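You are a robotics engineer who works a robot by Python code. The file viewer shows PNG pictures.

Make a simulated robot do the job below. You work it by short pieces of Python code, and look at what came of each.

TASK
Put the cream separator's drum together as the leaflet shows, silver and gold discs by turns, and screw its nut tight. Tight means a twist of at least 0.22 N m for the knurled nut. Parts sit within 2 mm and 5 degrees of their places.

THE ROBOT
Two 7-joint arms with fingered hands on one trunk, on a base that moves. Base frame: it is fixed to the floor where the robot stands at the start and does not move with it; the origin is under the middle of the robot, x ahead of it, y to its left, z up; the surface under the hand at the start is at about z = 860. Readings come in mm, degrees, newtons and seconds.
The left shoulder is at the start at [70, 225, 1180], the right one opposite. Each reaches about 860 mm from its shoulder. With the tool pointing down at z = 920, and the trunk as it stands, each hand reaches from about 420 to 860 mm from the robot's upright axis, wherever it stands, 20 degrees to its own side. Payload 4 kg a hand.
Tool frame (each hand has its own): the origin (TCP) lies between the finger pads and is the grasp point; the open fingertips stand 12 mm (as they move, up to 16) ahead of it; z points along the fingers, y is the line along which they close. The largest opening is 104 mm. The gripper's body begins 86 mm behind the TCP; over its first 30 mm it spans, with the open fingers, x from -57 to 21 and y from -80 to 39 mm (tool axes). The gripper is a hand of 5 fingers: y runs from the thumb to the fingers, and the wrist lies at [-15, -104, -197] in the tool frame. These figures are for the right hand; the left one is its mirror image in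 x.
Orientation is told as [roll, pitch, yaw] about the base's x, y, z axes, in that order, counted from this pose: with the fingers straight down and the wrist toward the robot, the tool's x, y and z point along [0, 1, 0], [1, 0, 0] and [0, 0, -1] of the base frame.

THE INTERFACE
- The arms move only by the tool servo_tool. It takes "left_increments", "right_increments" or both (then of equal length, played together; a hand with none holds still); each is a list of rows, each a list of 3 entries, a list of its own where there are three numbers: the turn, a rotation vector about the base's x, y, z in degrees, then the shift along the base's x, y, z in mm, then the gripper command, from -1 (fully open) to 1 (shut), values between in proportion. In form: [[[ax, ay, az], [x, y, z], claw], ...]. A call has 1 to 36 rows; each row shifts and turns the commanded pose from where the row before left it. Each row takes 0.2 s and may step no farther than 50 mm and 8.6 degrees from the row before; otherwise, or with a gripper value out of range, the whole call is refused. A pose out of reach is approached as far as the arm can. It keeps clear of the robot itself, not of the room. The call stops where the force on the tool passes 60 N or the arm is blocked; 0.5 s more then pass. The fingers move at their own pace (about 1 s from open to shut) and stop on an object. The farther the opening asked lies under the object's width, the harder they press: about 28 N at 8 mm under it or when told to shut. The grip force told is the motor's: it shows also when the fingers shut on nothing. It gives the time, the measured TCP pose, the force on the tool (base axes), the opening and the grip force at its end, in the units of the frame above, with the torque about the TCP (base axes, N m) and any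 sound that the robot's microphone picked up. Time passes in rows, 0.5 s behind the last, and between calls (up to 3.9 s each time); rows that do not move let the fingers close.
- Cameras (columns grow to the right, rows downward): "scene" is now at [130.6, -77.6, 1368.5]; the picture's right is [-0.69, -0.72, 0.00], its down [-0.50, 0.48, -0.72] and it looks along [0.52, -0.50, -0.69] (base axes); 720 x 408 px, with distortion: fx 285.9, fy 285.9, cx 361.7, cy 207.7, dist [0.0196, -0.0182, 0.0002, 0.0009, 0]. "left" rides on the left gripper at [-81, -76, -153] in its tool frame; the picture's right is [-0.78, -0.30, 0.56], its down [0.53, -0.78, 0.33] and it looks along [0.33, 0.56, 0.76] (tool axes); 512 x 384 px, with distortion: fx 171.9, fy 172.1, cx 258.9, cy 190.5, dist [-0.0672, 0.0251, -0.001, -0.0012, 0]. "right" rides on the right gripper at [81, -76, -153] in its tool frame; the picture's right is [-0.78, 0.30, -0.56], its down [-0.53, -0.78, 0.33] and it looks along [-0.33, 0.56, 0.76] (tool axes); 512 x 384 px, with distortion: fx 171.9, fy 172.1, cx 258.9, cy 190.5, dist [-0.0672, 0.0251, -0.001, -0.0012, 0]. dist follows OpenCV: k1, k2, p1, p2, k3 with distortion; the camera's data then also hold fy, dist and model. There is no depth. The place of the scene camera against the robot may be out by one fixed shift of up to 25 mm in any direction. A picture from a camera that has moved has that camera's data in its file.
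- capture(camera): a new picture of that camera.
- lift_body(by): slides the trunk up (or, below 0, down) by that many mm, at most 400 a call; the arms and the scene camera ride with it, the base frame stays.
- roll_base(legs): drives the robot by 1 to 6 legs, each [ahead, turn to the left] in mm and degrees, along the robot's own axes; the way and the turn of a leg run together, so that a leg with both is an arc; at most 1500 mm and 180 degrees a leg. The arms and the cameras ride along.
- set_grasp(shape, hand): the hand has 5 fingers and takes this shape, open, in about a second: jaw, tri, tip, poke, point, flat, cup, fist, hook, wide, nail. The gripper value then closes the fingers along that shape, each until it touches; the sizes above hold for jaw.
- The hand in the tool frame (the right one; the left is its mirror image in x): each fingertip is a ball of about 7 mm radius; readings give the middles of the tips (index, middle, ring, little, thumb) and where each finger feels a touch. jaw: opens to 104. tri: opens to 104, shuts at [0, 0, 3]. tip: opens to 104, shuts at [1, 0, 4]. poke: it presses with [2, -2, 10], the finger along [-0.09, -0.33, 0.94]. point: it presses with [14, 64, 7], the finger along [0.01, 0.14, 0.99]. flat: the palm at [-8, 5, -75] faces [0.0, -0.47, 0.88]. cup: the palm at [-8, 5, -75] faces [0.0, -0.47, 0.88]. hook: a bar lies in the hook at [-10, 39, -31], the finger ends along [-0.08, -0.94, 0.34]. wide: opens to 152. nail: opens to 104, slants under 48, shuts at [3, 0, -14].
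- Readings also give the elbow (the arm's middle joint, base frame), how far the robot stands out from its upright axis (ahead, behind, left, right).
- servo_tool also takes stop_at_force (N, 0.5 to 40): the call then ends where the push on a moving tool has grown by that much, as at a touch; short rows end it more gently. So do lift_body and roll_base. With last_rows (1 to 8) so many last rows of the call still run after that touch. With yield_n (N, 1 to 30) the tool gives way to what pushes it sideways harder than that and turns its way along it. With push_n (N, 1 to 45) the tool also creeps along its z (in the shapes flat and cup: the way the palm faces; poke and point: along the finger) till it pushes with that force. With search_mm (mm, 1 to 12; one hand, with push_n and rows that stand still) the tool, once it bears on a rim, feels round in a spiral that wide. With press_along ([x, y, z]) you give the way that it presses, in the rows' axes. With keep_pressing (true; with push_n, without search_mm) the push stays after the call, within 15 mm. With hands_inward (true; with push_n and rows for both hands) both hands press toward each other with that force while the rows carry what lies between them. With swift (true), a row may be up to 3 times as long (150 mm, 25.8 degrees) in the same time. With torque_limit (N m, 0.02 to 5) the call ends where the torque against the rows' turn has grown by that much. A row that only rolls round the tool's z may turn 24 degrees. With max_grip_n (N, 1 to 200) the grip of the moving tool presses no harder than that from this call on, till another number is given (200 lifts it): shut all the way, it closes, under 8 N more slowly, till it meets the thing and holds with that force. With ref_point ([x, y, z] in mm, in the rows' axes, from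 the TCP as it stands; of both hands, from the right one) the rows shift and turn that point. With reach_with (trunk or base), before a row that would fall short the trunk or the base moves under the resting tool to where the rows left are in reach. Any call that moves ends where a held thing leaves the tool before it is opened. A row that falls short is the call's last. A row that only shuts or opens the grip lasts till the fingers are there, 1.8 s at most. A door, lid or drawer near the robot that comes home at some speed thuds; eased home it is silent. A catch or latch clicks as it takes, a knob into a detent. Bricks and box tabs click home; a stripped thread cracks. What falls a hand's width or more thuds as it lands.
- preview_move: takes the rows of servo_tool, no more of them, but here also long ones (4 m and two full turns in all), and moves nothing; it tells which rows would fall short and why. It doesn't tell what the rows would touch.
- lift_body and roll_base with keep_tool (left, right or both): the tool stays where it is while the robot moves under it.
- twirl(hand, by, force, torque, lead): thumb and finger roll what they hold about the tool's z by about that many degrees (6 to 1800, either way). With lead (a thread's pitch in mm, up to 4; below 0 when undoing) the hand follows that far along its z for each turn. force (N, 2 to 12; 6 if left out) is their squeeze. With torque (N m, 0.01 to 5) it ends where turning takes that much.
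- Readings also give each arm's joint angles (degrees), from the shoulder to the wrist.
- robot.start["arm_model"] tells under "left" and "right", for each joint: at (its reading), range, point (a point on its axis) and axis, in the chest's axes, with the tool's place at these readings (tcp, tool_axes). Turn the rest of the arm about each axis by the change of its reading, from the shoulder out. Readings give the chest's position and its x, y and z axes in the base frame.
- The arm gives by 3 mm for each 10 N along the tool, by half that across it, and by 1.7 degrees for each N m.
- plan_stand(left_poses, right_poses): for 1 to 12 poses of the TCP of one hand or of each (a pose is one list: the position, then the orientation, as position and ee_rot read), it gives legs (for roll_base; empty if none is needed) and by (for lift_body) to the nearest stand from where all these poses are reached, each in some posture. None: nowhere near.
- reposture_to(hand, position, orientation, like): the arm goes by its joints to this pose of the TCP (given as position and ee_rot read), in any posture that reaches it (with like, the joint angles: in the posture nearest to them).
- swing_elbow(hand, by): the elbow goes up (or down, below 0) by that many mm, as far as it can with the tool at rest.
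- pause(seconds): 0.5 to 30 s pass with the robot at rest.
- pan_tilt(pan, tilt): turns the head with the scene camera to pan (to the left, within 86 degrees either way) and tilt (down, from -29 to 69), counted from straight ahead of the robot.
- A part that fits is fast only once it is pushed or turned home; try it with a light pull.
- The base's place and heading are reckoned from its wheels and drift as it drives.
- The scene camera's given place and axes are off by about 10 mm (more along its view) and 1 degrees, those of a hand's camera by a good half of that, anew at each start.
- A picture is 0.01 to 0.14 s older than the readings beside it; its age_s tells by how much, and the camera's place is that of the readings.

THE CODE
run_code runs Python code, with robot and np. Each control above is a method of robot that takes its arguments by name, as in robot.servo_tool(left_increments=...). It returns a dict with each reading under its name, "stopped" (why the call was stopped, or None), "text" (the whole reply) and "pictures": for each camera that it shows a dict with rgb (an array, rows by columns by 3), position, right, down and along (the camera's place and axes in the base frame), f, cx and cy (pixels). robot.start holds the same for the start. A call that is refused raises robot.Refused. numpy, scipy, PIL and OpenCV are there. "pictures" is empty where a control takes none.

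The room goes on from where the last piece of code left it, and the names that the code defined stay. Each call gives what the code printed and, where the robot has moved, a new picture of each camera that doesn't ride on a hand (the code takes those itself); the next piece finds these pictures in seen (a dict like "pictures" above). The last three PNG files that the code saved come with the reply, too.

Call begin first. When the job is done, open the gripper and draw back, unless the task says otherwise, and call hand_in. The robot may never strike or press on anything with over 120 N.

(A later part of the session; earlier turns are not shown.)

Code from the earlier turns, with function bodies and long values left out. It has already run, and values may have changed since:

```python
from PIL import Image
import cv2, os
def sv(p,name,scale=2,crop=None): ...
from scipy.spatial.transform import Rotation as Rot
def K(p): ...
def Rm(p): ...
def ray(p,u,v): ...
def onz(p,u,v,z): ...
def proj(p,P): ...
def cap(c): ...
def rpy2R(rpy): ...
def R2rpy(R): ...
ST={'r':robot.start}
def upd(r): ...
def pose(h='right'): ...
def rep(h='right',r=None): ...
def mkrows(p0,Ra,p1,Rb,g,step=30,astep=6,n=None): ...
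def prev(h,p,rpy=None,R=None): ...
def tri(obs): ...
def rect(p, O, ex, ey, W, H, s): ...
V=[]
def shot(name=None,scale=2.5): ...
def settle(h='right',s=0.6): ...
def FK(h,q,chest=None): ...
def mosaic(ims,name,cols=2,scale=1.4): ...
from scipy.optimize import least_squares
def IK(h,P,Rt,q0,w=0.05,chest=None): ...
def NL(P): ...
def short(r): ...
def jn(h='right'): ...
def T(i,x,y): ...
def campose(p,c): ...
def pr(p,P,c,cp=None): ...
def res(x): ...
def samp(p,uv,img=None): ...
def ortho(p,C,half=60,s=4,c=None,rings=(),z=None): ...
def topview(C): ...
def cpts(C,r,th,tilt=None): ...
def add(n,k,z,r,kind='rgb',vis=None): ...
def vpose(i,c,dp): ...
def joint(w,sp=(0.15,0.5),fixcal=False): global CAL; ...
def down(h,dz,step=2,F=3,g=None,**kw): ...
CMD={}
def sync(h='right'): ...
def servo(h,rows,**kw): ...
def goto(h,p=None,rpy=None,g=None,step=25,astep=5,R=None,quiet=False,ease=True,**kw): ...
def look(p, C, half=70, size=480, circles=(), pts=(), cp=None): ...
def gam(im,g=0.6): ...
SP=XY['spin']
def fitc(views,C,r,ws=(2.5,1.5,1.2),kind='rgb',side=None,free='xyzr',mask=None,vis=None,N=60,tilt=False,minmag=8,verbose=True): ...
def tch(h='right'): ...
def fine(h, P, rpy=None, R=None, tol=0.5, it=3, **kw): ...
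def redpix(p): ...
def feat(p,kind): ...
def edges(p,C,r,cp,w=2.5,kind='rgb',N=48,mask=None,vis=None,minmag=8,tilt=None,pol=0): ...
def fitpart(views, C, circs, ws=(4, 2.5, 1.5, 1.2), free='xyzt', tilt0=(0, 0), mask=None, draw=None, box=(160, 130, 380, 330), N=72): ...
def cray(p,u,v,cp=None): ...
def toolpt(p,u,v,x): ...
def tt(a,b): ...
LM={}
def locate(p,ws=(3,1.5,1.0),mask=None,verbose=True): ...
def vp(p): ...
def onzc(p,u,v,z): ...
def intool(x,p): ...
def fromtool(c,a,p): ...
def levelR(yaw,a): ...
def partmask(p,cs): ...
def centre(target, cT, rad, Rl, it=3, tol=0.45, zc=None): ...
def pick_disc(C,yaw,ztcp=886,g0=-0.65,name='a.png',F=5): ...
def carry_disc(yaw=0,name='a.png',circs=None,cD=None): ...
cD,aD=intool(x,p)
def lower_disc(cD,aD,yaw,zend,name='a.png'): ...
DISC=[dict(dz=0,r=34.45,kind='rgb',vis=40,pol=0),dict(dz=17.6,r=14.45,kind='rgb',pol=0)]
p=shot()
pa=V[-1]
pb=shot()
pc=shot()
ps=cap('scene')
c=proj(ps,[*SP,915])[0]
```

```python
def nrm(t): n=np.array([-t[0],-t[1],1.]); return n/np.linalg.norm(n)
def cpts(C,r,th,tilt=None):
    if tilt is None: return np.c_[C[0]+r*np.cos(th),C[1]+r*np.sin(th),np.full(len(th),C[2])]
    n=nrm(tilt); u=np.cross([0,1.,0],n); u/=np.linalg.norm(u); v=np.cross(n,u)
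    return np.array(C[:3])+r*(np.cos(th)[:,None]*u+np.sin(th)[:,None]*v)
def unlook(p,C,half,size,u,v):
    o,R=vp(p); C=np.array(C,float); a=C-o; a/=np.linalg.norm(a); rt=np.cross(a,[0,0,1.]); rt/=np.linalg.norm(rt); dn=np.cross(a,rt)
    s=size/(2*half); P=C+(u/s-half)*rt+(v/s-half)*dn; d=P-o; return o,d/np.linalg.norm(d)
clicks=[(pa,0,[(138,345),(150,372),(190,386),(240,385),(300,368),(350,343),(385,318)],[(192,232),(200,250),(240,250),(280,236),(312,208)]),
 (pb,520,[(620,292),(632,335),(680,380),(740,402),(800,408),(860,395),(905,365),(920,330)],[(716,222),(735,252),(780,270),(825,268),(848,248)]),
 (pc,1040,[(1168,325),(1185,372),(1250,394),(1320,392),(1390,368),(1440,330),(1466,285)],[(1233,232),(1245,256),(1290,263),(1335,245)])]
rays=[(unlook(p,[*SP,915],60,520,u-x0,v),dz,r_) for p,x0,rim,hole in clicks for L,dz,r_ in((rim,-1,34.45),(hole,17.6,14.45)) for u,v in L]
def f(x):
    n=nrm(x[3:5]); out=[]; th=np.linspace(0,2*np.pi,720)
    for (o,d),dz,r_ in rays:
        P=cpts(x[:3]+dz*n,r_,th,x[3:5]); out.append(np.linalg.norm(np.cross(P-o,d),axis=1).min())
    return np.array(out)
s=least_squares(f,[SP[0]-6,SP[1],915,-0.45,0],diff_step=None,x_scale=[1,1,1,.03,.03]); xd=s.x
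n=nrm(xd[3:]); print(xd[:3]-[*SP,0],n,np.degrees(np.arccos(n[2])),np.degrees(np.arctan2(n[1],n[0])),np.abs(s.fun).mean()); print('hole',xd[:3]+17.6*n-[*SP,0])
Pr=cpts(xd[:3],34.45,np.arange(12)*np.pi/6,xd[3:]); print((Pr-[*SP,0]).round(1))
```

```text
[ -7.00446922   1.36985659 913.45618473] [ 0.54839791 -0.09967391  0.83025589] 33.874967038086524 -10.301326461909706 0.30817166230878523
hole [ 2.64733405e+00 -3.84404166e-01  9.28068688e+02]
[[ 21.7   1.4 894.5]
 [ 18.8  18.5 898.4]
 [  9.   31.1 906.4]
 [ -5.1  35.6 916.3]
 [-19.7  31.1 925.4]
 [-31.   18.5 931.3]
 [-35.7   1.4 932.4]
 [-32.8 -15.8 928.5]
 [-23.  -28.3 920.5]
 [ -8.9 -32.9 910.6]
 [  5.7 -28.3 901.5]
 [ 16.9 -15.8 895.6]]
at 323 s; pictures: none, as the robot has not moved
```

```python
Rt=rpy2R([0,0,-10]); 
goto('right',[450,-405,975],[0,0,-10],step=15,g=-0.65); tch()
th=np.array(ST['r']['right_fingertips'][4])
Tt=np.r_[SP+[-30.5,5.4],941.5]-Rt@np.array([0,-50.5,3])
goto('right',Tt+[0,0,5],step=8,stop_at_force=3); settle(); p=shot(); sv(p,'a.png',5,(170,140,350,320))
r=servo('right',[[[0,0,0],[0,0,-1.2],-0.65]]*4+[[[0,0,0],[-0.25,0.05,-1.0],-0.65]]*11,stop_at_force=3); rep(); tch(); settle()
p=shot(); sv(p,'b.png',5,(170,140,350,320))
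```

```text
right t 325.4 pos [449.9, -403.1, 975.3] rot [0.0, 0.1, -10.2] F [-0.2, 0.1, 0.8] T [0.02, -0.01, 0.03] w 88.2 gf 0.1 stop None
   tips [[8.4, 49.6, 4.0], [-8.3, 50.2, 4.0], [-24.7, -6.5, -55.5], [-36.1, -9.0, -60.5], [0.2, -50.8, 3.3]] []
right t 327.4 pos [449.4, -409.6, 948.3] rot [-0.1, 0.1, -10.1] F [-0.1, -0.7, 0.4] T [0.0, 0.01, 0.02] w 88.2 gf 0.1 stop None
right t 331.4 pos [447.5, -405.7, 933.9] rot [-0.1, 0.1, -10.1] F [1.2, 0.8, 0.4] T [0.03, 0.0, 0.0] w 88.2 gf 0.0 stop None
   tips [[8.4, 49.6, 4.0], [-8.3, 50.2, 4.0], [-24.7, -6.5, -55.5], [-36.1, -9.0, -60.5], [0.2, -50.8, 3.3]] []
at 332 s; pictures: scene, a.png, b.png
```

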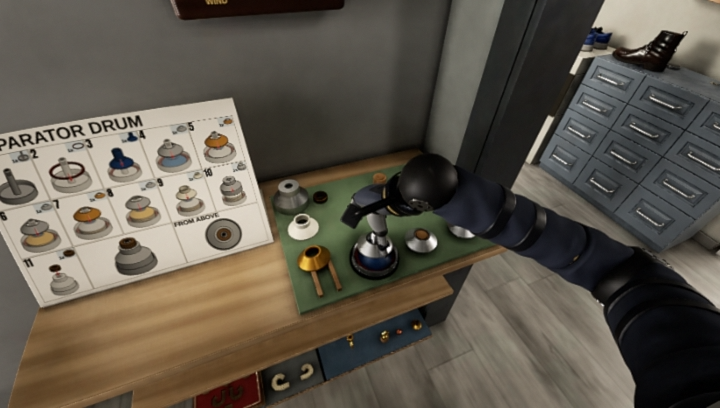

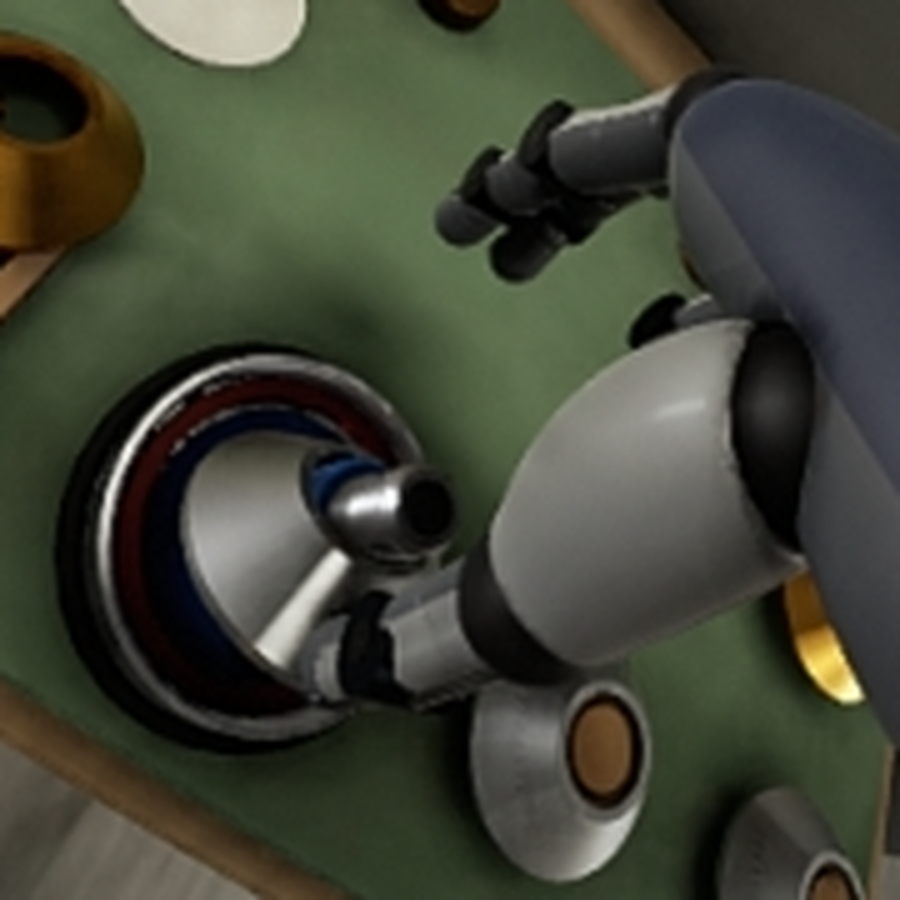

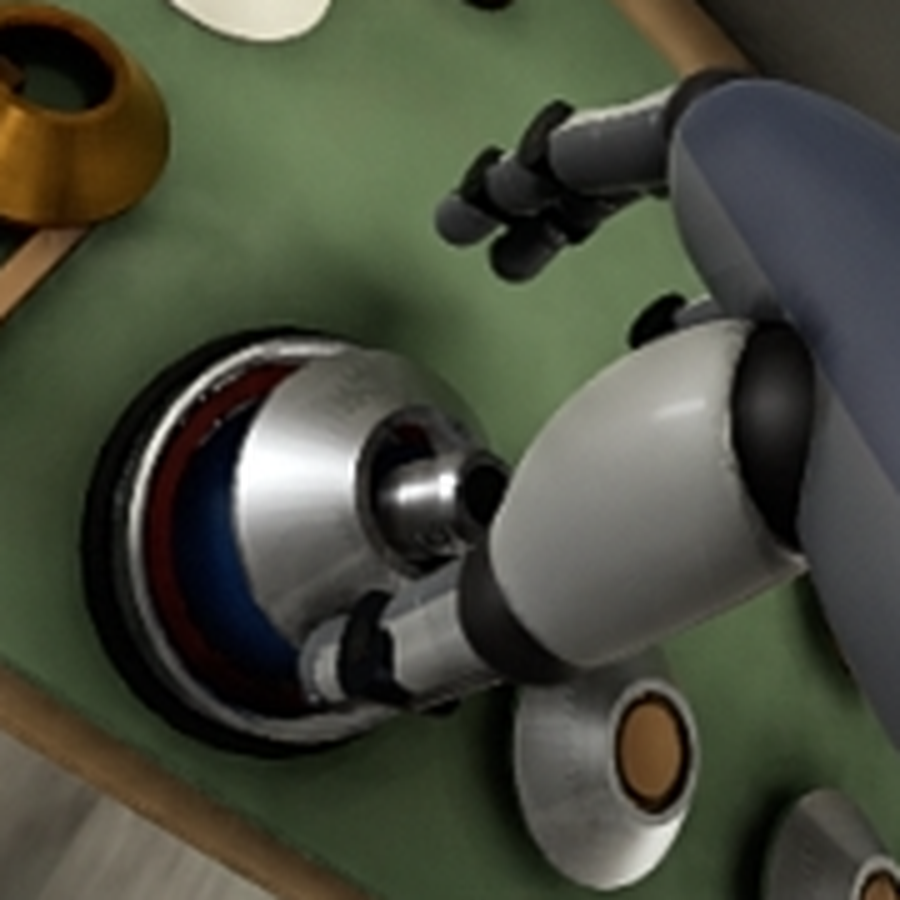

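```python
def fitpart(views,C,circs,ws=(4,2.5,1.5,1.2),free='xyzt',tilt0=(0,0),mask=None,draw=None,box=(160,130,380,330),N=72):
    x=np.r_[C,tilt0].astype(float); idx=[i for i,c in enumerate('xyztt') if c in free]
    cen=lambda z,c: z[:3]+c.get('dz',0)*nrm(z[3:5])
    for w in ws:
        obs=[]
        for p in views:
            cp=vp(p)
            for c in circs:
                th,uv,n=edges(p,cen(x,c),c['r'],cp,w,c.get('kind','rgb'),N,mask=mask,vis=c.get('vis'),minmag=c.get('mm',8),tilt=x[3:5],pol=c.get('pol',0))
                if c.get('side') and len(th):
                    d=cp[0][:2]-x[:2]; cs=(np.cos(th)*d[0]+np.sin(th)*d[1]-c['r'])/np.linalg.norm(d)
                    m=cs>0 if c['side']=='near' else cs<0
                    th,uv,n=th[m],uv[m],n[m]
                if len(th)>2: obs.append((p,cp,c,th,uv,n))
        def f(y):
            z=x.copy(); z[idx]=y
            return np.concatenate([((pr(p,cpts(cen(z,c),c['r'],th,z[3:5]),None,cp)-uv)*n).sum(1) for p,cp,c,th,uv,n in obs])
        s=least_squares(f,x[idx],loss='cauchy',f_scale=0.3 if w<3 else 0.8,x_scale=np.array([1,1,1,.03,.03])[idx]); x[idx]=s.x
    p=views[-1]
    print('part',x[:3].round(1),'rel axis',(x[:2]-SP).round(1),'tilt',np.degrees(np.arctan(x[3:])).round(1),'n',len(s.fun),'med',np.median(abs(s.fun)).round(2))
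    if draw:
        k=5; im=cv2.resize(gam(p['rgb'][box[1]:box[3],box[0]:box[2]],.75),None,fx=k,fy=k,interpolation=cv2.INTER_CUBIC)
        for c in circs:
            for u,v in pr(p,cpts(cen(x,c),c['r'],np.arange(48)*np.pi/24,x[3:5]),None,vp(p)): cv2.circle(im,(int((u-box[0]+.5)*k),int((v-box[1]+.5)*k)),1,(0,255,255),-1)
        for q,cp,c,th,uv,n in obs:
            if q is p:
                for u,v in uv: cv2.circle(im,(int((u-box[0]+.5)*k),int((v-box[1]+.5)*k)),1,(255,255,0),-1)
        Image.fromarray(im).save(draw)
    return x
def clickfit(p,sets,x0,box=(170,140),k=5):
    rays=[(cray(p,u/k+box[0]-.5,v/k+box[1]-.5,vp(p)),dz,r_) for L,dz,r_ in sets for u,v in L]
    th=np.linspace(0,2*np.pi,1440)
    def f(x):
        n=nrm(x[3:5]); return np.array([np.linalg.norm(np.cross(cpts(x[:3]+dz*n,r_,th,x[3:5])-o,d),axis=1).min() for (o,d),dz,r_ in rays])
    s=least_squares(f,x0,x_scale=[1,1,1,.03,.03]); print('click',(s.x[:3]-[*SP,0]).round(1),np.degrees(np.arctan(s.x[3:])).round(1),np.abs(s.fun).mean().round(2)); return s.x
p=V[-1]; locate(p)
x=clickfit(p,[([(355,348),(300,362),(258,405),(233,490),(250,580),(290,640),(430,380),(470,430)],0,34.45),([(400,424),(372,450),(368,500),(395,550),(430,428),(455,447)],17.6,14.45)],[SP[0]+5,SP[1],918,0,0])
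x=fitpart([p],x[:3],DISC,ws=(1.5,1.2),tilt0=x[3:],draw='a.png',box=(170,140,350,320))
print('hole',(x[:3]+17.6*nrm(x[3:])-[*SP,0]).round(1)); print((cpts(x[:3],34.45,np.arange(4)*np.pi/2,x[3:])-[*SP,0]).round(1))
print((p['tcp_true']+np.array(ST['r']['right_fingertips'])@p['Rt_true'].T-[*SP,0]).round(1))
```

```text
locate [ 0.06 -0.02 -0.01 -0.37  0.87 -0.23] n 264 med 0.14
click [ 3.800e+00 -9.000e-01  9.102e+02] [-1.  6.] 0.33
part [ 432.8 -406.8  910.5] rel axis [ 3.6 -1.3] tilt [-0.3  6.9] n 60 med 0.21
hole [  3.7  -3.4 928. ]
[[ 38.   -1.3 910.3]
 [  3.6  32.9 914.6]
 [-30.9  -1.3 910.7]
 [  3.6 -35.5 906.4]]
[[ 6.820e+01  1.000e-01  9.296e+02]
 [ 6.580e+01 -1.640e+01  9.296e+02]
 [ 7.200e+00 -2.260e+01  9.892e+02]
 [ 2.800e+00 -3.340e+01  9.942e+02]
 [-3.210e+01  9.700e+00  9.305e+02]]
at 332 s; pictures: a.png
```

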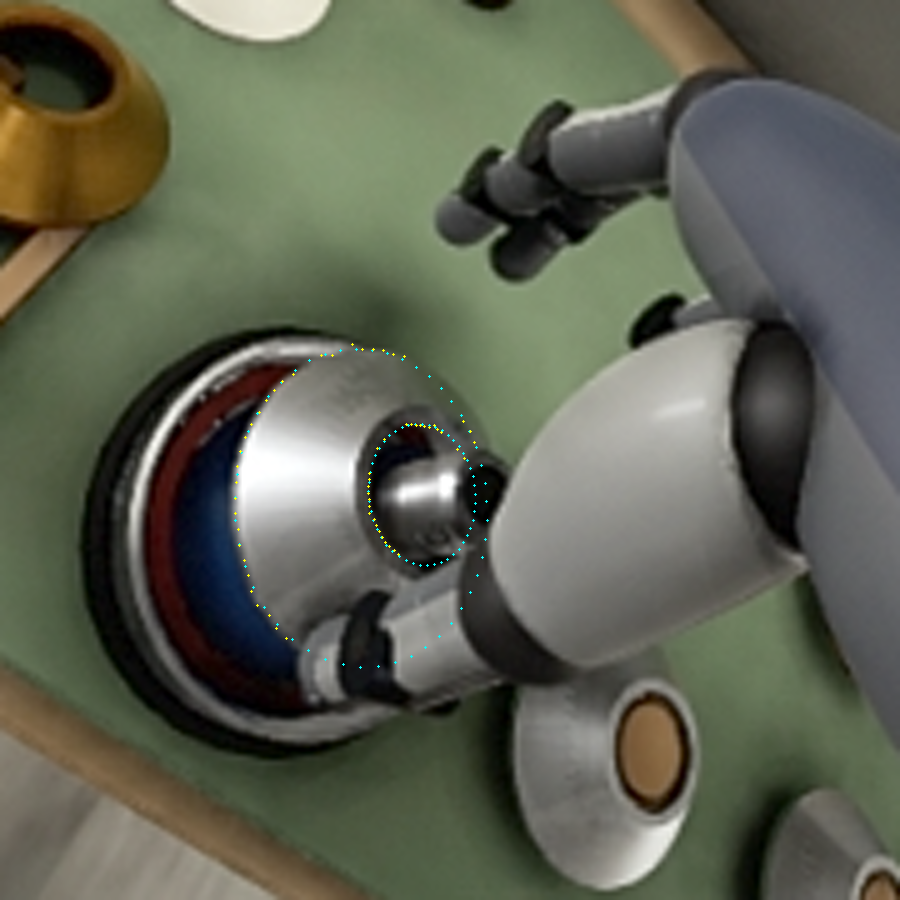

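```python
def scene_shot(x0=None,verbose=True):
    global SCX
    p=cap('scene'); p['mask']=np.zeros(p['rgb'].shape[:2],np.uint8)
    U,_,Vt=np.linalg.svd(Rm(p)); R0_=U@Vt; o0=np.array(p['position'])
    cpf=lambda x:(o0+x[3:],Rot.from_rotvec(np.radians(x[:3])).as_matrix()@R0_)
    x=SCX.copy()
    for w in (3,1.5,1.0):
        cp=cpf(x); obs=[]
        for k,c in LM.items():
            th,uv,n=edges(p,c['C'],c['r'],cp,w,c['kind'],48 if c['r']>20 else 24,vis=c['vis'])
            if c.get('side') and len(th):
                d=cp[0][:2]-c['C'][:2]; cs=(np.cos(th)*d[0]+np.sin(th)*d[1]-c['r']); m=cs>0 if c['side']=='near' else cs<0
                th,uv,n=th[m],uv[m],n[m]
            if len(th)>5: obs.append((cpts(c['C'],c['r'],th),uv,n))
        P=np.vstack([o[0] for o in obs]);UV=np.vstack([o[1] for o in obs]);N_=np.vstack([o[2] for o in obs])
        def f(y):
            e=((pr(p,P,None,cpf(y))-UV)*N_).sum(1)/(0.35 if w<2 else 0.7)
            return np.r_[np.sign(e)*np.sqrt(np.log1p(e*e))*0.6,(y-SCX)[:3]/0.5,(y-SCX)[3:]/4.0]
        x=least_squares(f,x).x
    p['cp']=cpf(x); e=((pr(p,P,None,p['cp'])-UV)*N_).sum(1); p['x']=x
    if verbose: print('scene',x.round(1),len(e),np.median(abs(e)).round(2))
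    return p
ps=cap('scene')
pts3=np.array([[593.4,-339.5,901.7],[507.4,-309.1,895.8],[681.3,-364.5,928.4],[648,-425.7,884],[392.9,-507.8,901.4],[356.9,-609,902],[456.9,-645.6,901.3],[590.7,-578.7,901]])
px=np.array([[301,217],[312,251],[288,185],[320.5,195],[424,234],[465,220],[438,190],[379.5,176]])
U,_,Vt=np.linalg.svd(Rm(ps)); Rs=U@Vt
s=least_squares(lambda x:np.r_[(pr(ps,pts3,None,(ps['position']+x[3:],Rot.from_rotvec(np.radians(x[:3])).as_matrix()@Rs))-px).ravel(),x[:3]/1,x[3:]/15],np.zeros(6),loss='soft_l1'); SCX=s.x; print(SCX.round(1),s.fun[:16].round(1))
ps=scene_shot(); SCX=ps['x']; ps=scene_shot()
pr_=V[-1]
mosaic([gam(look(q,[*SP,920],55,760,[([*SP,956],5.4),([*SP,891.5],46.25),([*SP,931],13.7)]),.75) for q in (ps,pr_)],'a.png',2,1)
```

```text
[ -1.2  -0.   -0.1   3.1 -10.  -10.1] [ 0.2  1.4  0.3  0.4  0.2 -0.4 -0.7 -0.2 -1.9 -0.6 -0.2 -0.1  0.4  0.4
  1.2 -0.3]
scene [-1.4  0.1 -0.2  5.1 -8.4 -8.8] 279 0.2
scene [-1.5  0.1 -0.2  6.1 -7.4 -8.4] 283 0.2
at 332 s; pictures: a.png
```

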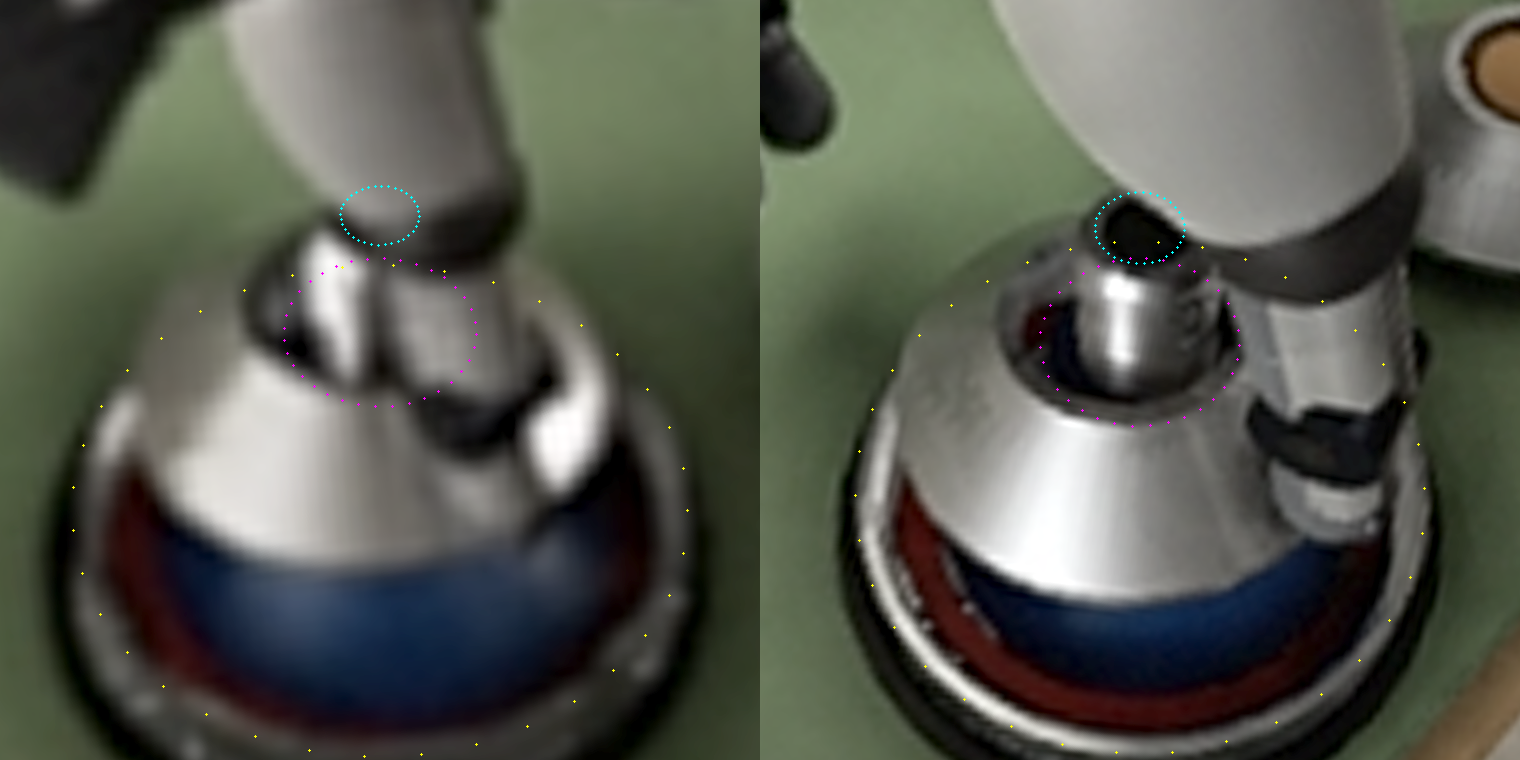

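```python
def clickfit2(rays,x0):
    th=np.linspace(0,2*np.pi,1440)
    def f(x):
        n=nrm(x[3:5]); return np.array([np.linalg.norm(np.cross(cpts(x[:3]+dz*n,r_,th,x[3:5])-o,d),axis=1).min() for (o,d),dz,r_ in rays])
    s=least_squares(f,x0,x_scale=[1,1,1,.03,.03]); print('click',(s.x[:3]-[*SP,0]).round(1),np.degrees(np.arctan(s.x[3:])).round(1),np.abs(s.fun).mean().round(2)); return s.x
rays=[]
for q,x0,rim,hole in [(ps,0,[(135,410),(150,490),(220,545),(340,572),(420,565),(570,490),(610,420)],[(242,295),(265,345),(330,382)]),(pr_,760,[(893,420),(910,480),(970,555),(1050,595),(1130,605),(1230,585),(905,345),(960,275)],[(998,315),(1015,375),(1080,415),(1160,422),(1215,400)])]:
    for L,dz,r_ in((rim,-1,34.45),(hole,17.6,17.5)):
        for u,v in L: rays.append((unlook(q,[*SP,920],55,760,u-x0,v),dz,r_))
x=clickfit2(rays,[SP[0]+3,SP[1],917,0,0])
print('hole',(x[:3]+17.6*nrm(x[3:])-[*SP,0]).round(1))
```

```text
click [1.300e+00 9.000e-01 9.185e+02] [-2.4  2.5] 0.48
hole [2.100e+00 1.000e-01 9.361e+02]
at 332 s; pictures: none, as the robot has not moved
```

```python
P0,Ra=CMD['right']; thT=np.array([0.2,-50.8,3.3]); TH=P0+Ra@thT
Rb=rpy2R([0,9,-16]); print(TH-[*SP,0])
n=8
rows=[]; Pp,Rp=P0,Ra
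rv=Rot.from_matrix(Rb@Ra.T).as_rotvec(degrees=True)
for i in range(1,n+1):
    Ri=Rot.from_rotvec(rv*i/n,degrees=True).as_matrix()@Ra; Pi=TH-Ri@thT
    rows.append([(rv/n).tolist(),(Pi-Pp).tolist(),-0.65]); Pp=Pi
r=servo('right',rows,stop_at_force=4); rep(); tch(); jn()
p=shot(); sv(p,'a.png',5,(170,140,350,320))
```

```text
[-33.51071269   6.199056   930.4       ]
right t 334.0 pos [446.5, -411.6, 926.9] rot [-0.1, 9.2, -16.1] F [-0.1, -0.3, 0.2] T [0.02, 0.01, -0.01] w 88.2 gf 0.0 stop None
   tips [[8.4, 49.6, 4.0], [-8.3, 50.2, 4.0], [-24.7, -6.5, -55.5], [-36.1, -9.0, -60.5], [0.2, -50.8, 3.3]] []
   q [46.0, 44.9, -43.7, 118.7, 46.5, -94.9, 46.2] elbow [126.9, -560.2, 1024.0] chest [54.6, -46.9, 1180.3]
at 334 s; pictures: scene, a.png
```

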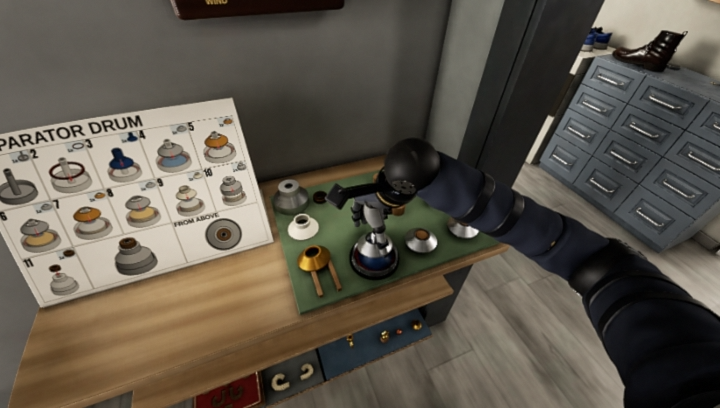

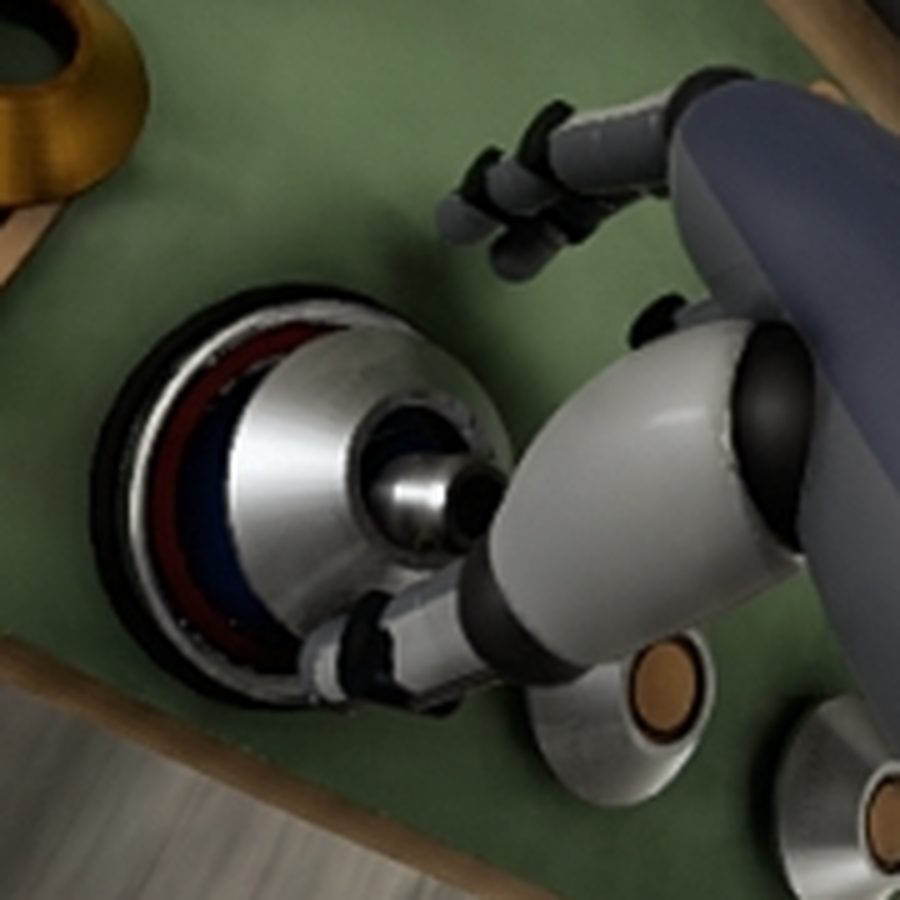

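```python
Rb=CMD['right'][1]; g=-0.65
rows=[]
for i in range(5):
    g+=0.075; rows+= [[[0,0,0],(-Rb[:,1]*1.95).tolist(),g]]
r=servo('right',rows,max_grip_n=3); rep(); tch(); settle()
p=shot(); locate(p); ps=scene_shot()
mosaic([gam(look(q,[*SP,920],55,760,[([*SP,956],5.4),([*SP,931],13.7)]),.75) for q in (ps,p)],'a.png',2,1)
print((p['tcp_true']+np.array(ST['r']['right_fingertips'])@p['Rt_true'].T-[*SP,0]).round(1)[[0,1,4]].tolist())
```

```text
right t 335.6 pos [437.2, -409.8, 926.0] rot [-0.1, 9.2, -16.1] F [-0.9, 1.4, 0.3] T [-0.01, 0.05, 0.02] w 67.0 gf 0.0 stop None
   tips [[9.2, 39.0, 4.8], [-9.0, 39.2, 3.4], [-24.6, -7.0, -57.1], [-36.5, -8.2, -63.4], [0.0, -40.8, 2.9]] []
locate [ 0.07  0.04 -0.11 -0.91  1.18 -0.03] n 230 med 0.16
scene [-1.5  0.2 -0.2  6.4 -7.  -7.4] 293 0.22
[[47.9, -4.6, 915.8], [41.5, -22.1, 915.1], [-31.9, 8.4, 929.8]]
at 336 s; pictures: scene, a.png
```

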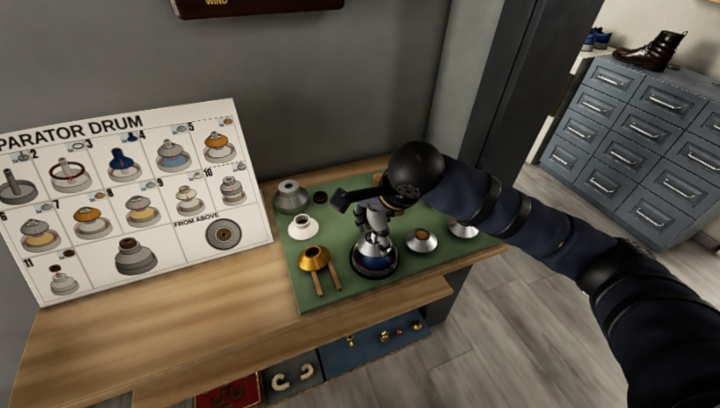

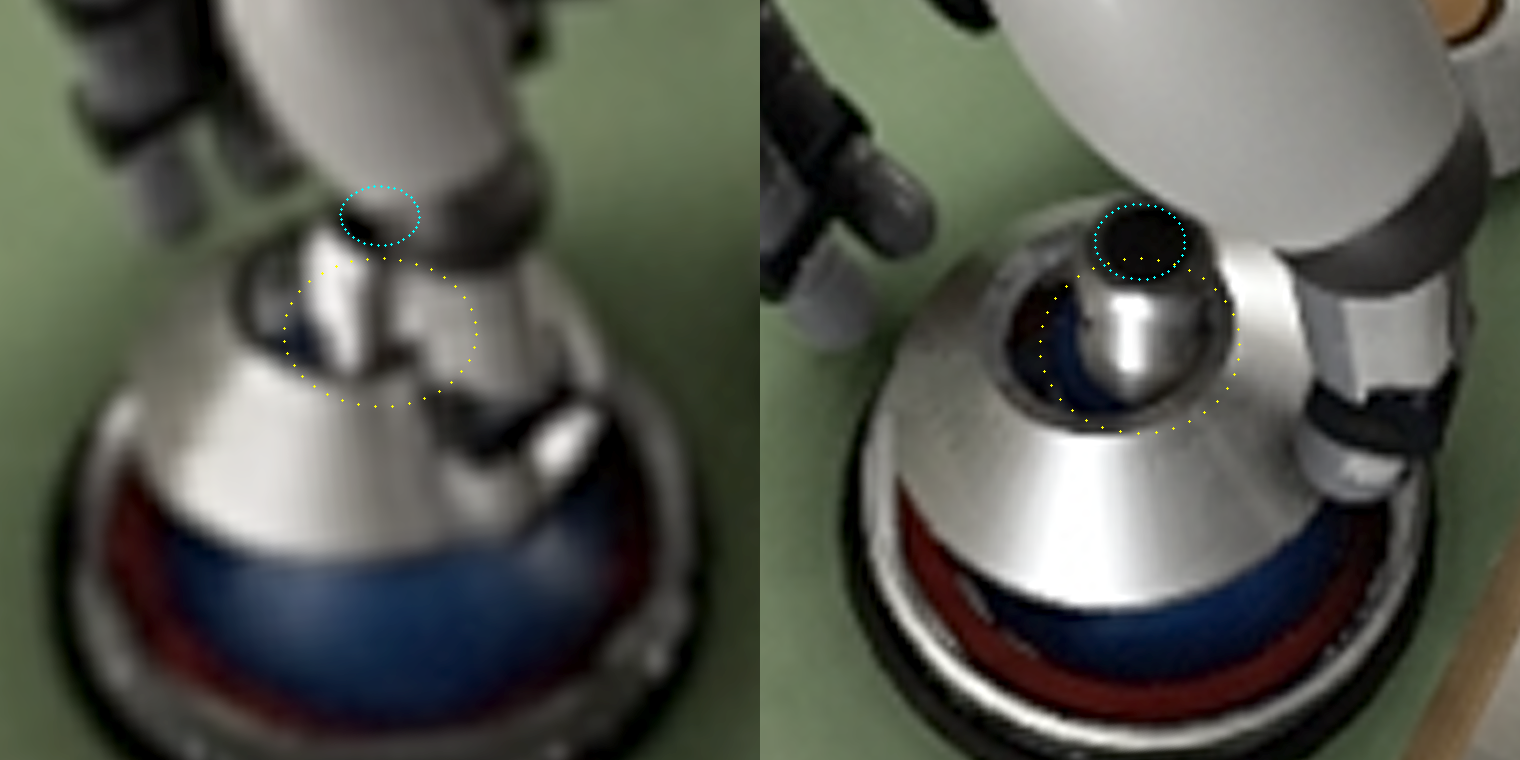

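```python
r=servo('right',[[[0,0,0],(-Rb[:,1]*1.2).tolist(),-0.19]]*2); rep(); tch()
p=shot(); a1=gam(look(p,[*SP,920],55,520),.75)
dh=np.array([-np.cos(np.radians(16)),np.sin(np.radians(16)),0])
ims=[a1]
for k in range(2):
    r=servo('right',[[[0,0,0],(dh*0.5).tolist(),-0.19]]*5,stop_at_force=3); rep(); tch()
    p=shot(); ims.append(gam(look(p,[*SP,920],55,520),.75))
    if r['stopped']: break
mosaic(ims,'a.png',3,1)
```

```text
right t 337.1 pos [434.0, -410.7, 928.9] rot [-0.1, 9.2, -16.2] F [0.6, 0.2, -0.1] T [0.01, -0.04, 0.0] w 61.8 gf 0.1 stop None
   tips [[9.2, 38.0, 4.5], [-9.2, 37.0, 3.5], [-25.3, -7.1, -56.0], [-36.6, -8.0, -62.4], [0.1, -37.7, 3.6]] []
right t 338.4 pos [431.0, -408.7, 927.2] rot [-0.1, 9.2, -16.2] F [-0.6, 0.7, 1.0] T [0.04, -0.03, -0.06] w 62.1 gf 0.1 stop None
   tips [[9.2, 38.0, 4.5], [-9.0, 38.0, 4.3], [-25.3, -7.1, -56.0], [-36.6, -8.0, -62.4], [-0.2, -39.3, 2.5]] []
right t 339.8 pos [428.5, -408.9, 928.0] rot [-0.2, 9.2, -16.2] F [-0.1, 0.0, 0.1] T [0.01, -0.02, -0.01] w 62.2 gf 0.0 stop None
   tips [[9.2, 38.0, 4.5], [-9.0, 38.0, 4.3], [-25.3, -7.1, -56.0], [-36.6, -8.0, -62.4], [-0.2, -39.3, 2.5]] []
at 340 s; pictures: scene, a.png
```

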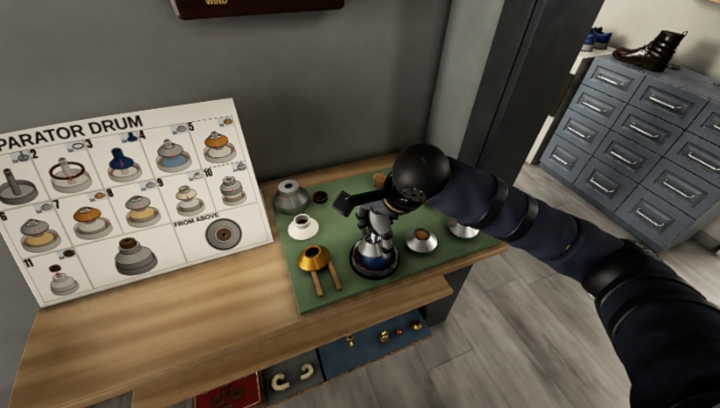

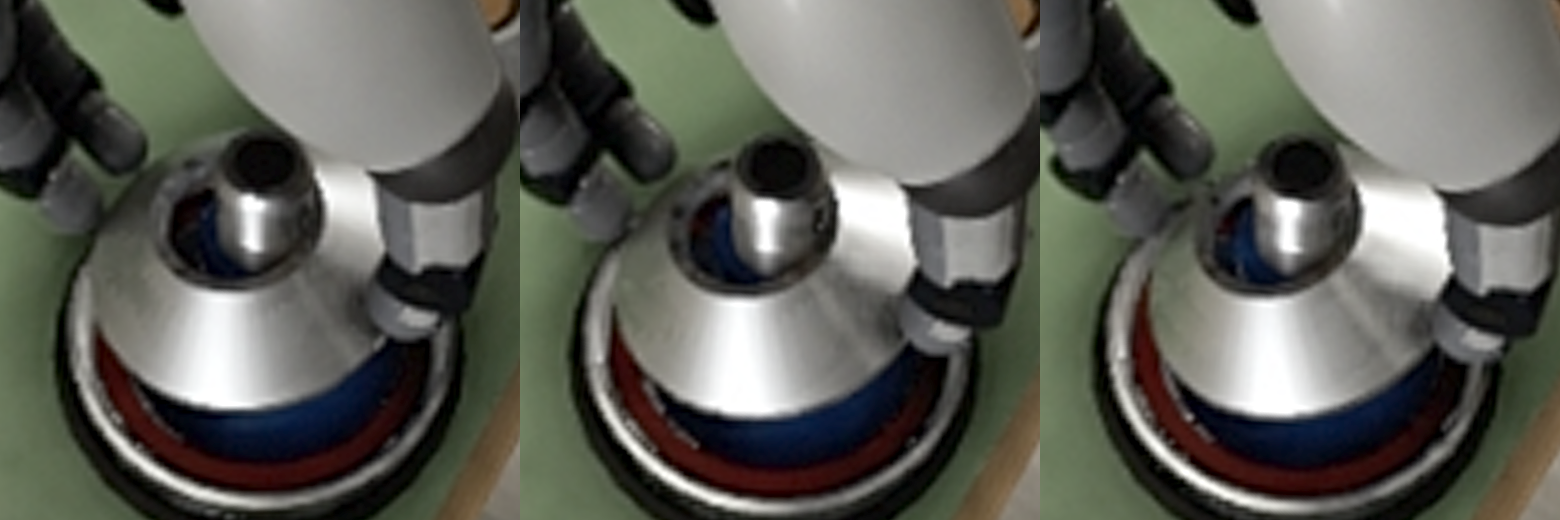

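```python
p=V[-1]; locate(p); ps=scene_shot()
mosaic([gam(look(q,[*SP,920],55,760),.75) for q in (ps,p)],'a.png',2,1)
print((p['tcp_true']+np.array(ST['r']['right_fingertips'])@p['Rt_true'].T-[*SP,0]).round(1)[[0,1,4]].tolist())
```

```text
locate [ 0.04 -0.01 -0.08 -0.62  0.11  0.37] n 212 med 0.16
scene [-1.5  0.3 -0.3  6.9 -7.2 -6.8] 291 0.21
[[36.6, -4.8, 917.8], [31.5, -22.3, 918.1], [-39.0, 7.5, 932.2]]
at 340 s; pictures: a.png
```

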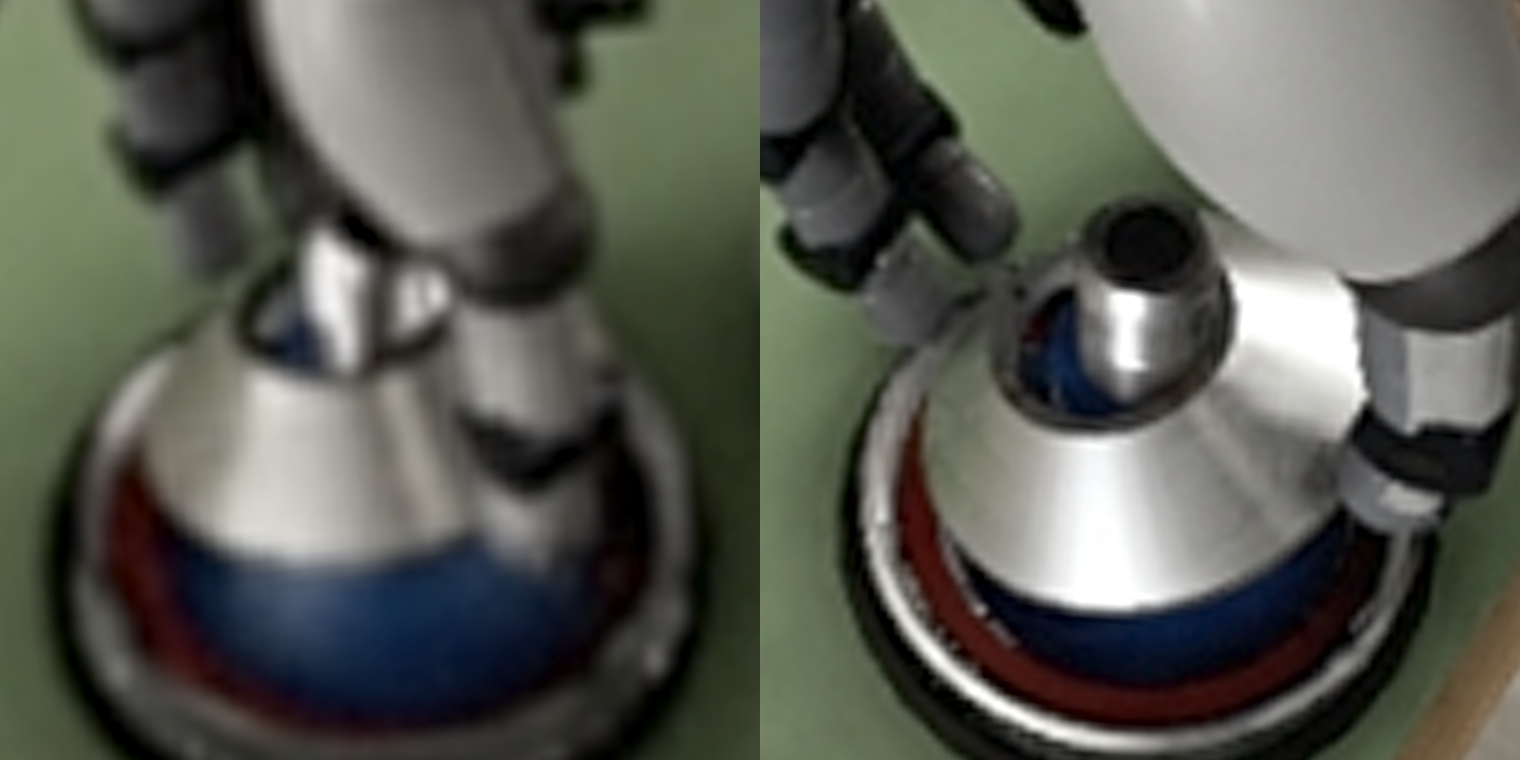

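```python
rays=[]
for q,x0,rim,hole in [(ps,0,[(140,440),(160,505),(230,553),(330,570),(420,555),(470,535)],[(238,315),(262,358),(330,380),(400,368)]),(p,760,[(920,440),(935,510),(990,575),(1060,605),(1140,610),(1240,580),(1310,528)],[(992,330),(1010,390),(1070,428),(1140,428),(1200,392),(1233,320)])]:
    for L,dz,r_ in((rim,-1,34.45),(hole,17.6,17.5)):
        for u,v in L: rays.append((unlook(q,[*SP,920],55,760,u-x0,v),dz,r_))
x=clickfit2(rays,[SP[0],SP[1],917,-0.2,0]); n=nrm(x[3:])
print('hole',(x[:3]+17.6*n-[*SP,0]).round(1).tolist())
print('in tool',((x[:3]-p['tcp_true'])@p['Rt_true']).round(1),(n@p['Rt_true']).round(3))
```

```text
click [2.000e-01 4.000e-01 9.155e+02] [-14.6   3.7] 0.54
hole [4.6, -0.7, 932.5]
in tool [ 4.   2.4 12.6] [ 0.008  0.1   -0.995]
at 340 s; pictures: none, as the robot has not moved
```

```python
def two(name='a.png'):
    p=shot(); locate(p,verbose=False); ps=scene_shot(verbose=False)
    mosaic([gam(look(q,[*SP,920],55,760),.75) for q in (ps,p)],name,2,1)
    print('tips rel',(p['tcp_true']+np.array(ST['r']['right_fingertips'])@p['Rt_true'].T-[*SP,0]).round(1)[[0,1,4]].tolist()); return p,ps
r=servo('right',[[[0,0,0],[0.7,0.22,-0.35],-0.19]]*9,stop_at_force=3); rep(); tch(); settle()
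p,ps=two()
```

```text
right t 341.9 pos [434.4, -407.9, 925.3] rot [-0.1, 9.3, -16.2] F [-0.7, -0.8, -0.1] T [0.0, 0.01, 0.01] w 62.6 gf 0.2 stop None
   tips [[9.2, 38.0, 4.5], [-9.0, 38.0, 4.3], [-25.3, -7.1, -56.0], [-36.6, -8.0, -62.4], [-0.2, -39.3, 2.5]] []
tips rel [[44.0, -2.8, 914.7], [39.0, -20.3, 914.9], [-31.6, 9.4, 929.2]]
at 343 s; pictures: scene, a.png
```

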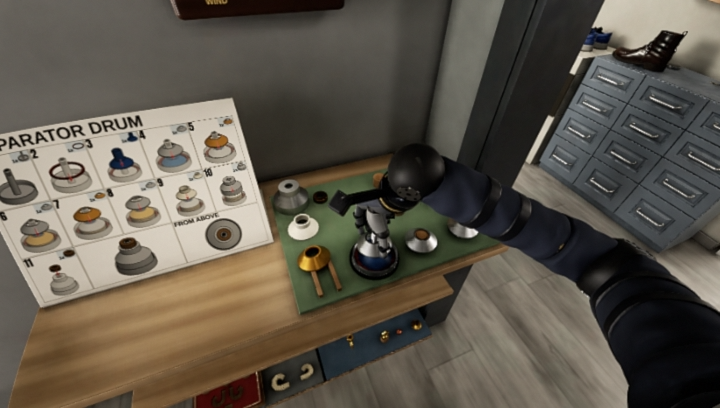

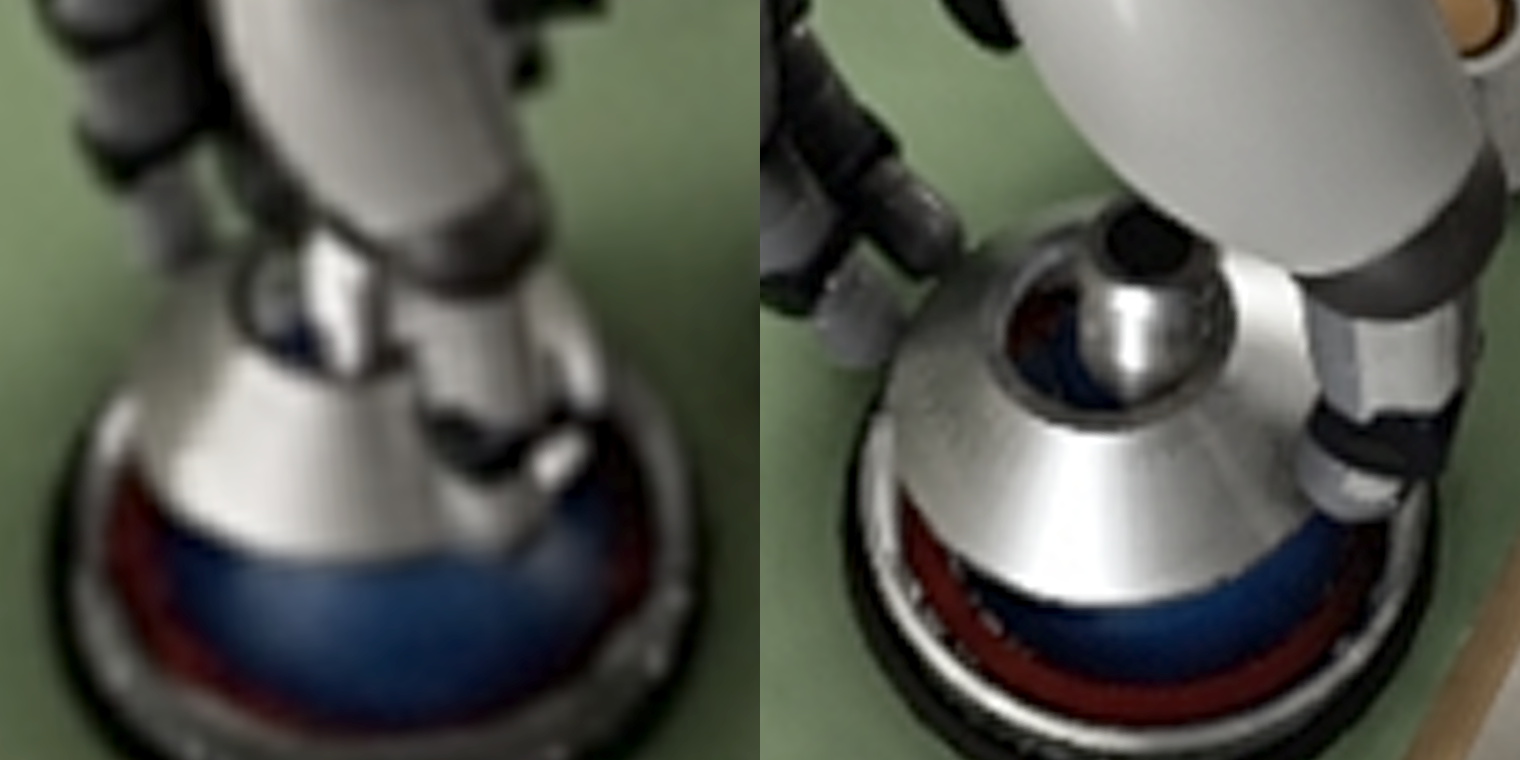

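```python
r=servo('right',[[[0,0,0],(dh*0.6).tolist(),-0.11]]*2,stop_at_force=3); rep(); tch()
ims=[gam(look(shot(),[*SP,920],55,520),.75)]
for k in range(2):
    r=servo('right',[[[0,0,0],(dh*0.45+[0,0,-0.1]).tolist(),-0.11]]*5,stop_at_force=3); rep(); tch()
    p=shot(); ims.append(gam(look(p,[*SP,920],55,520),.75))
    if r['stopped']: break
mosaic(ims,'a.png',3,1)
```

```text
right t 344.2 pos [435.8, -405.7, 926.9] rot [-0.1, 9.3, -16.2] F [0.0, 0.1, 2.9] T [0.0, 0.04, 0.02] w 59.3 gf 3.0 stop None
   tips [[8.6, 35.9, 4.5], [-9.6, 37.4, 4.2], [-24.6, -5.7, -60.8], [-36.3, -7.2, -65.9], [0.2, -37.6, 2.9]] ['right_touch: [[6.5, 30.7, 5.1], [-8.1, 30.3, 5.3], -, -, [0.0, -32.0, 7.2]]']
right t 345.3 pos [434.0, -405.6, 924.7] rot [-0.1, 9.3, -16.2] F [0.9, -1.3, 2.6] T [0.01, 0.01, 0.0] w 58.9 gf 2.8 stop None
   tips [[8.8, 36.9, 3.7], [-9.6, 37.4, 4.2], [-24.6, -5.7, -60.8], [-36.3, -7.2, -65.9], [0.2, -37.6, 2.9]] ['right_touch: [[6.5, 31.1, 5.6], [-8.0, 30.9, 5.3], -, -, [0.1, -32.0, 7.1]]']
right t 346.8 pos [430.2, -404.5, 923.7] rot [-0.1, 9.1, -16.1] F [1.8, 0.5, 2.0] T [0.01, 0.01, 0.0] w 55.0 gf 0.9 stop None
   tips [[10.0, 33.7, 3.9], [-9.6, 37.4, 4.2], [-24.1, -6.3, -59.6], [-36.3, -7.2, -65.9], [1.2, -34.3, 3.4]] ['right_touch: [-, [-8.6, 30.8, 5.2], -, -, [-0.7, -29.3, 7.1]]']
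at 347 s; pictures: scene, a.png
```

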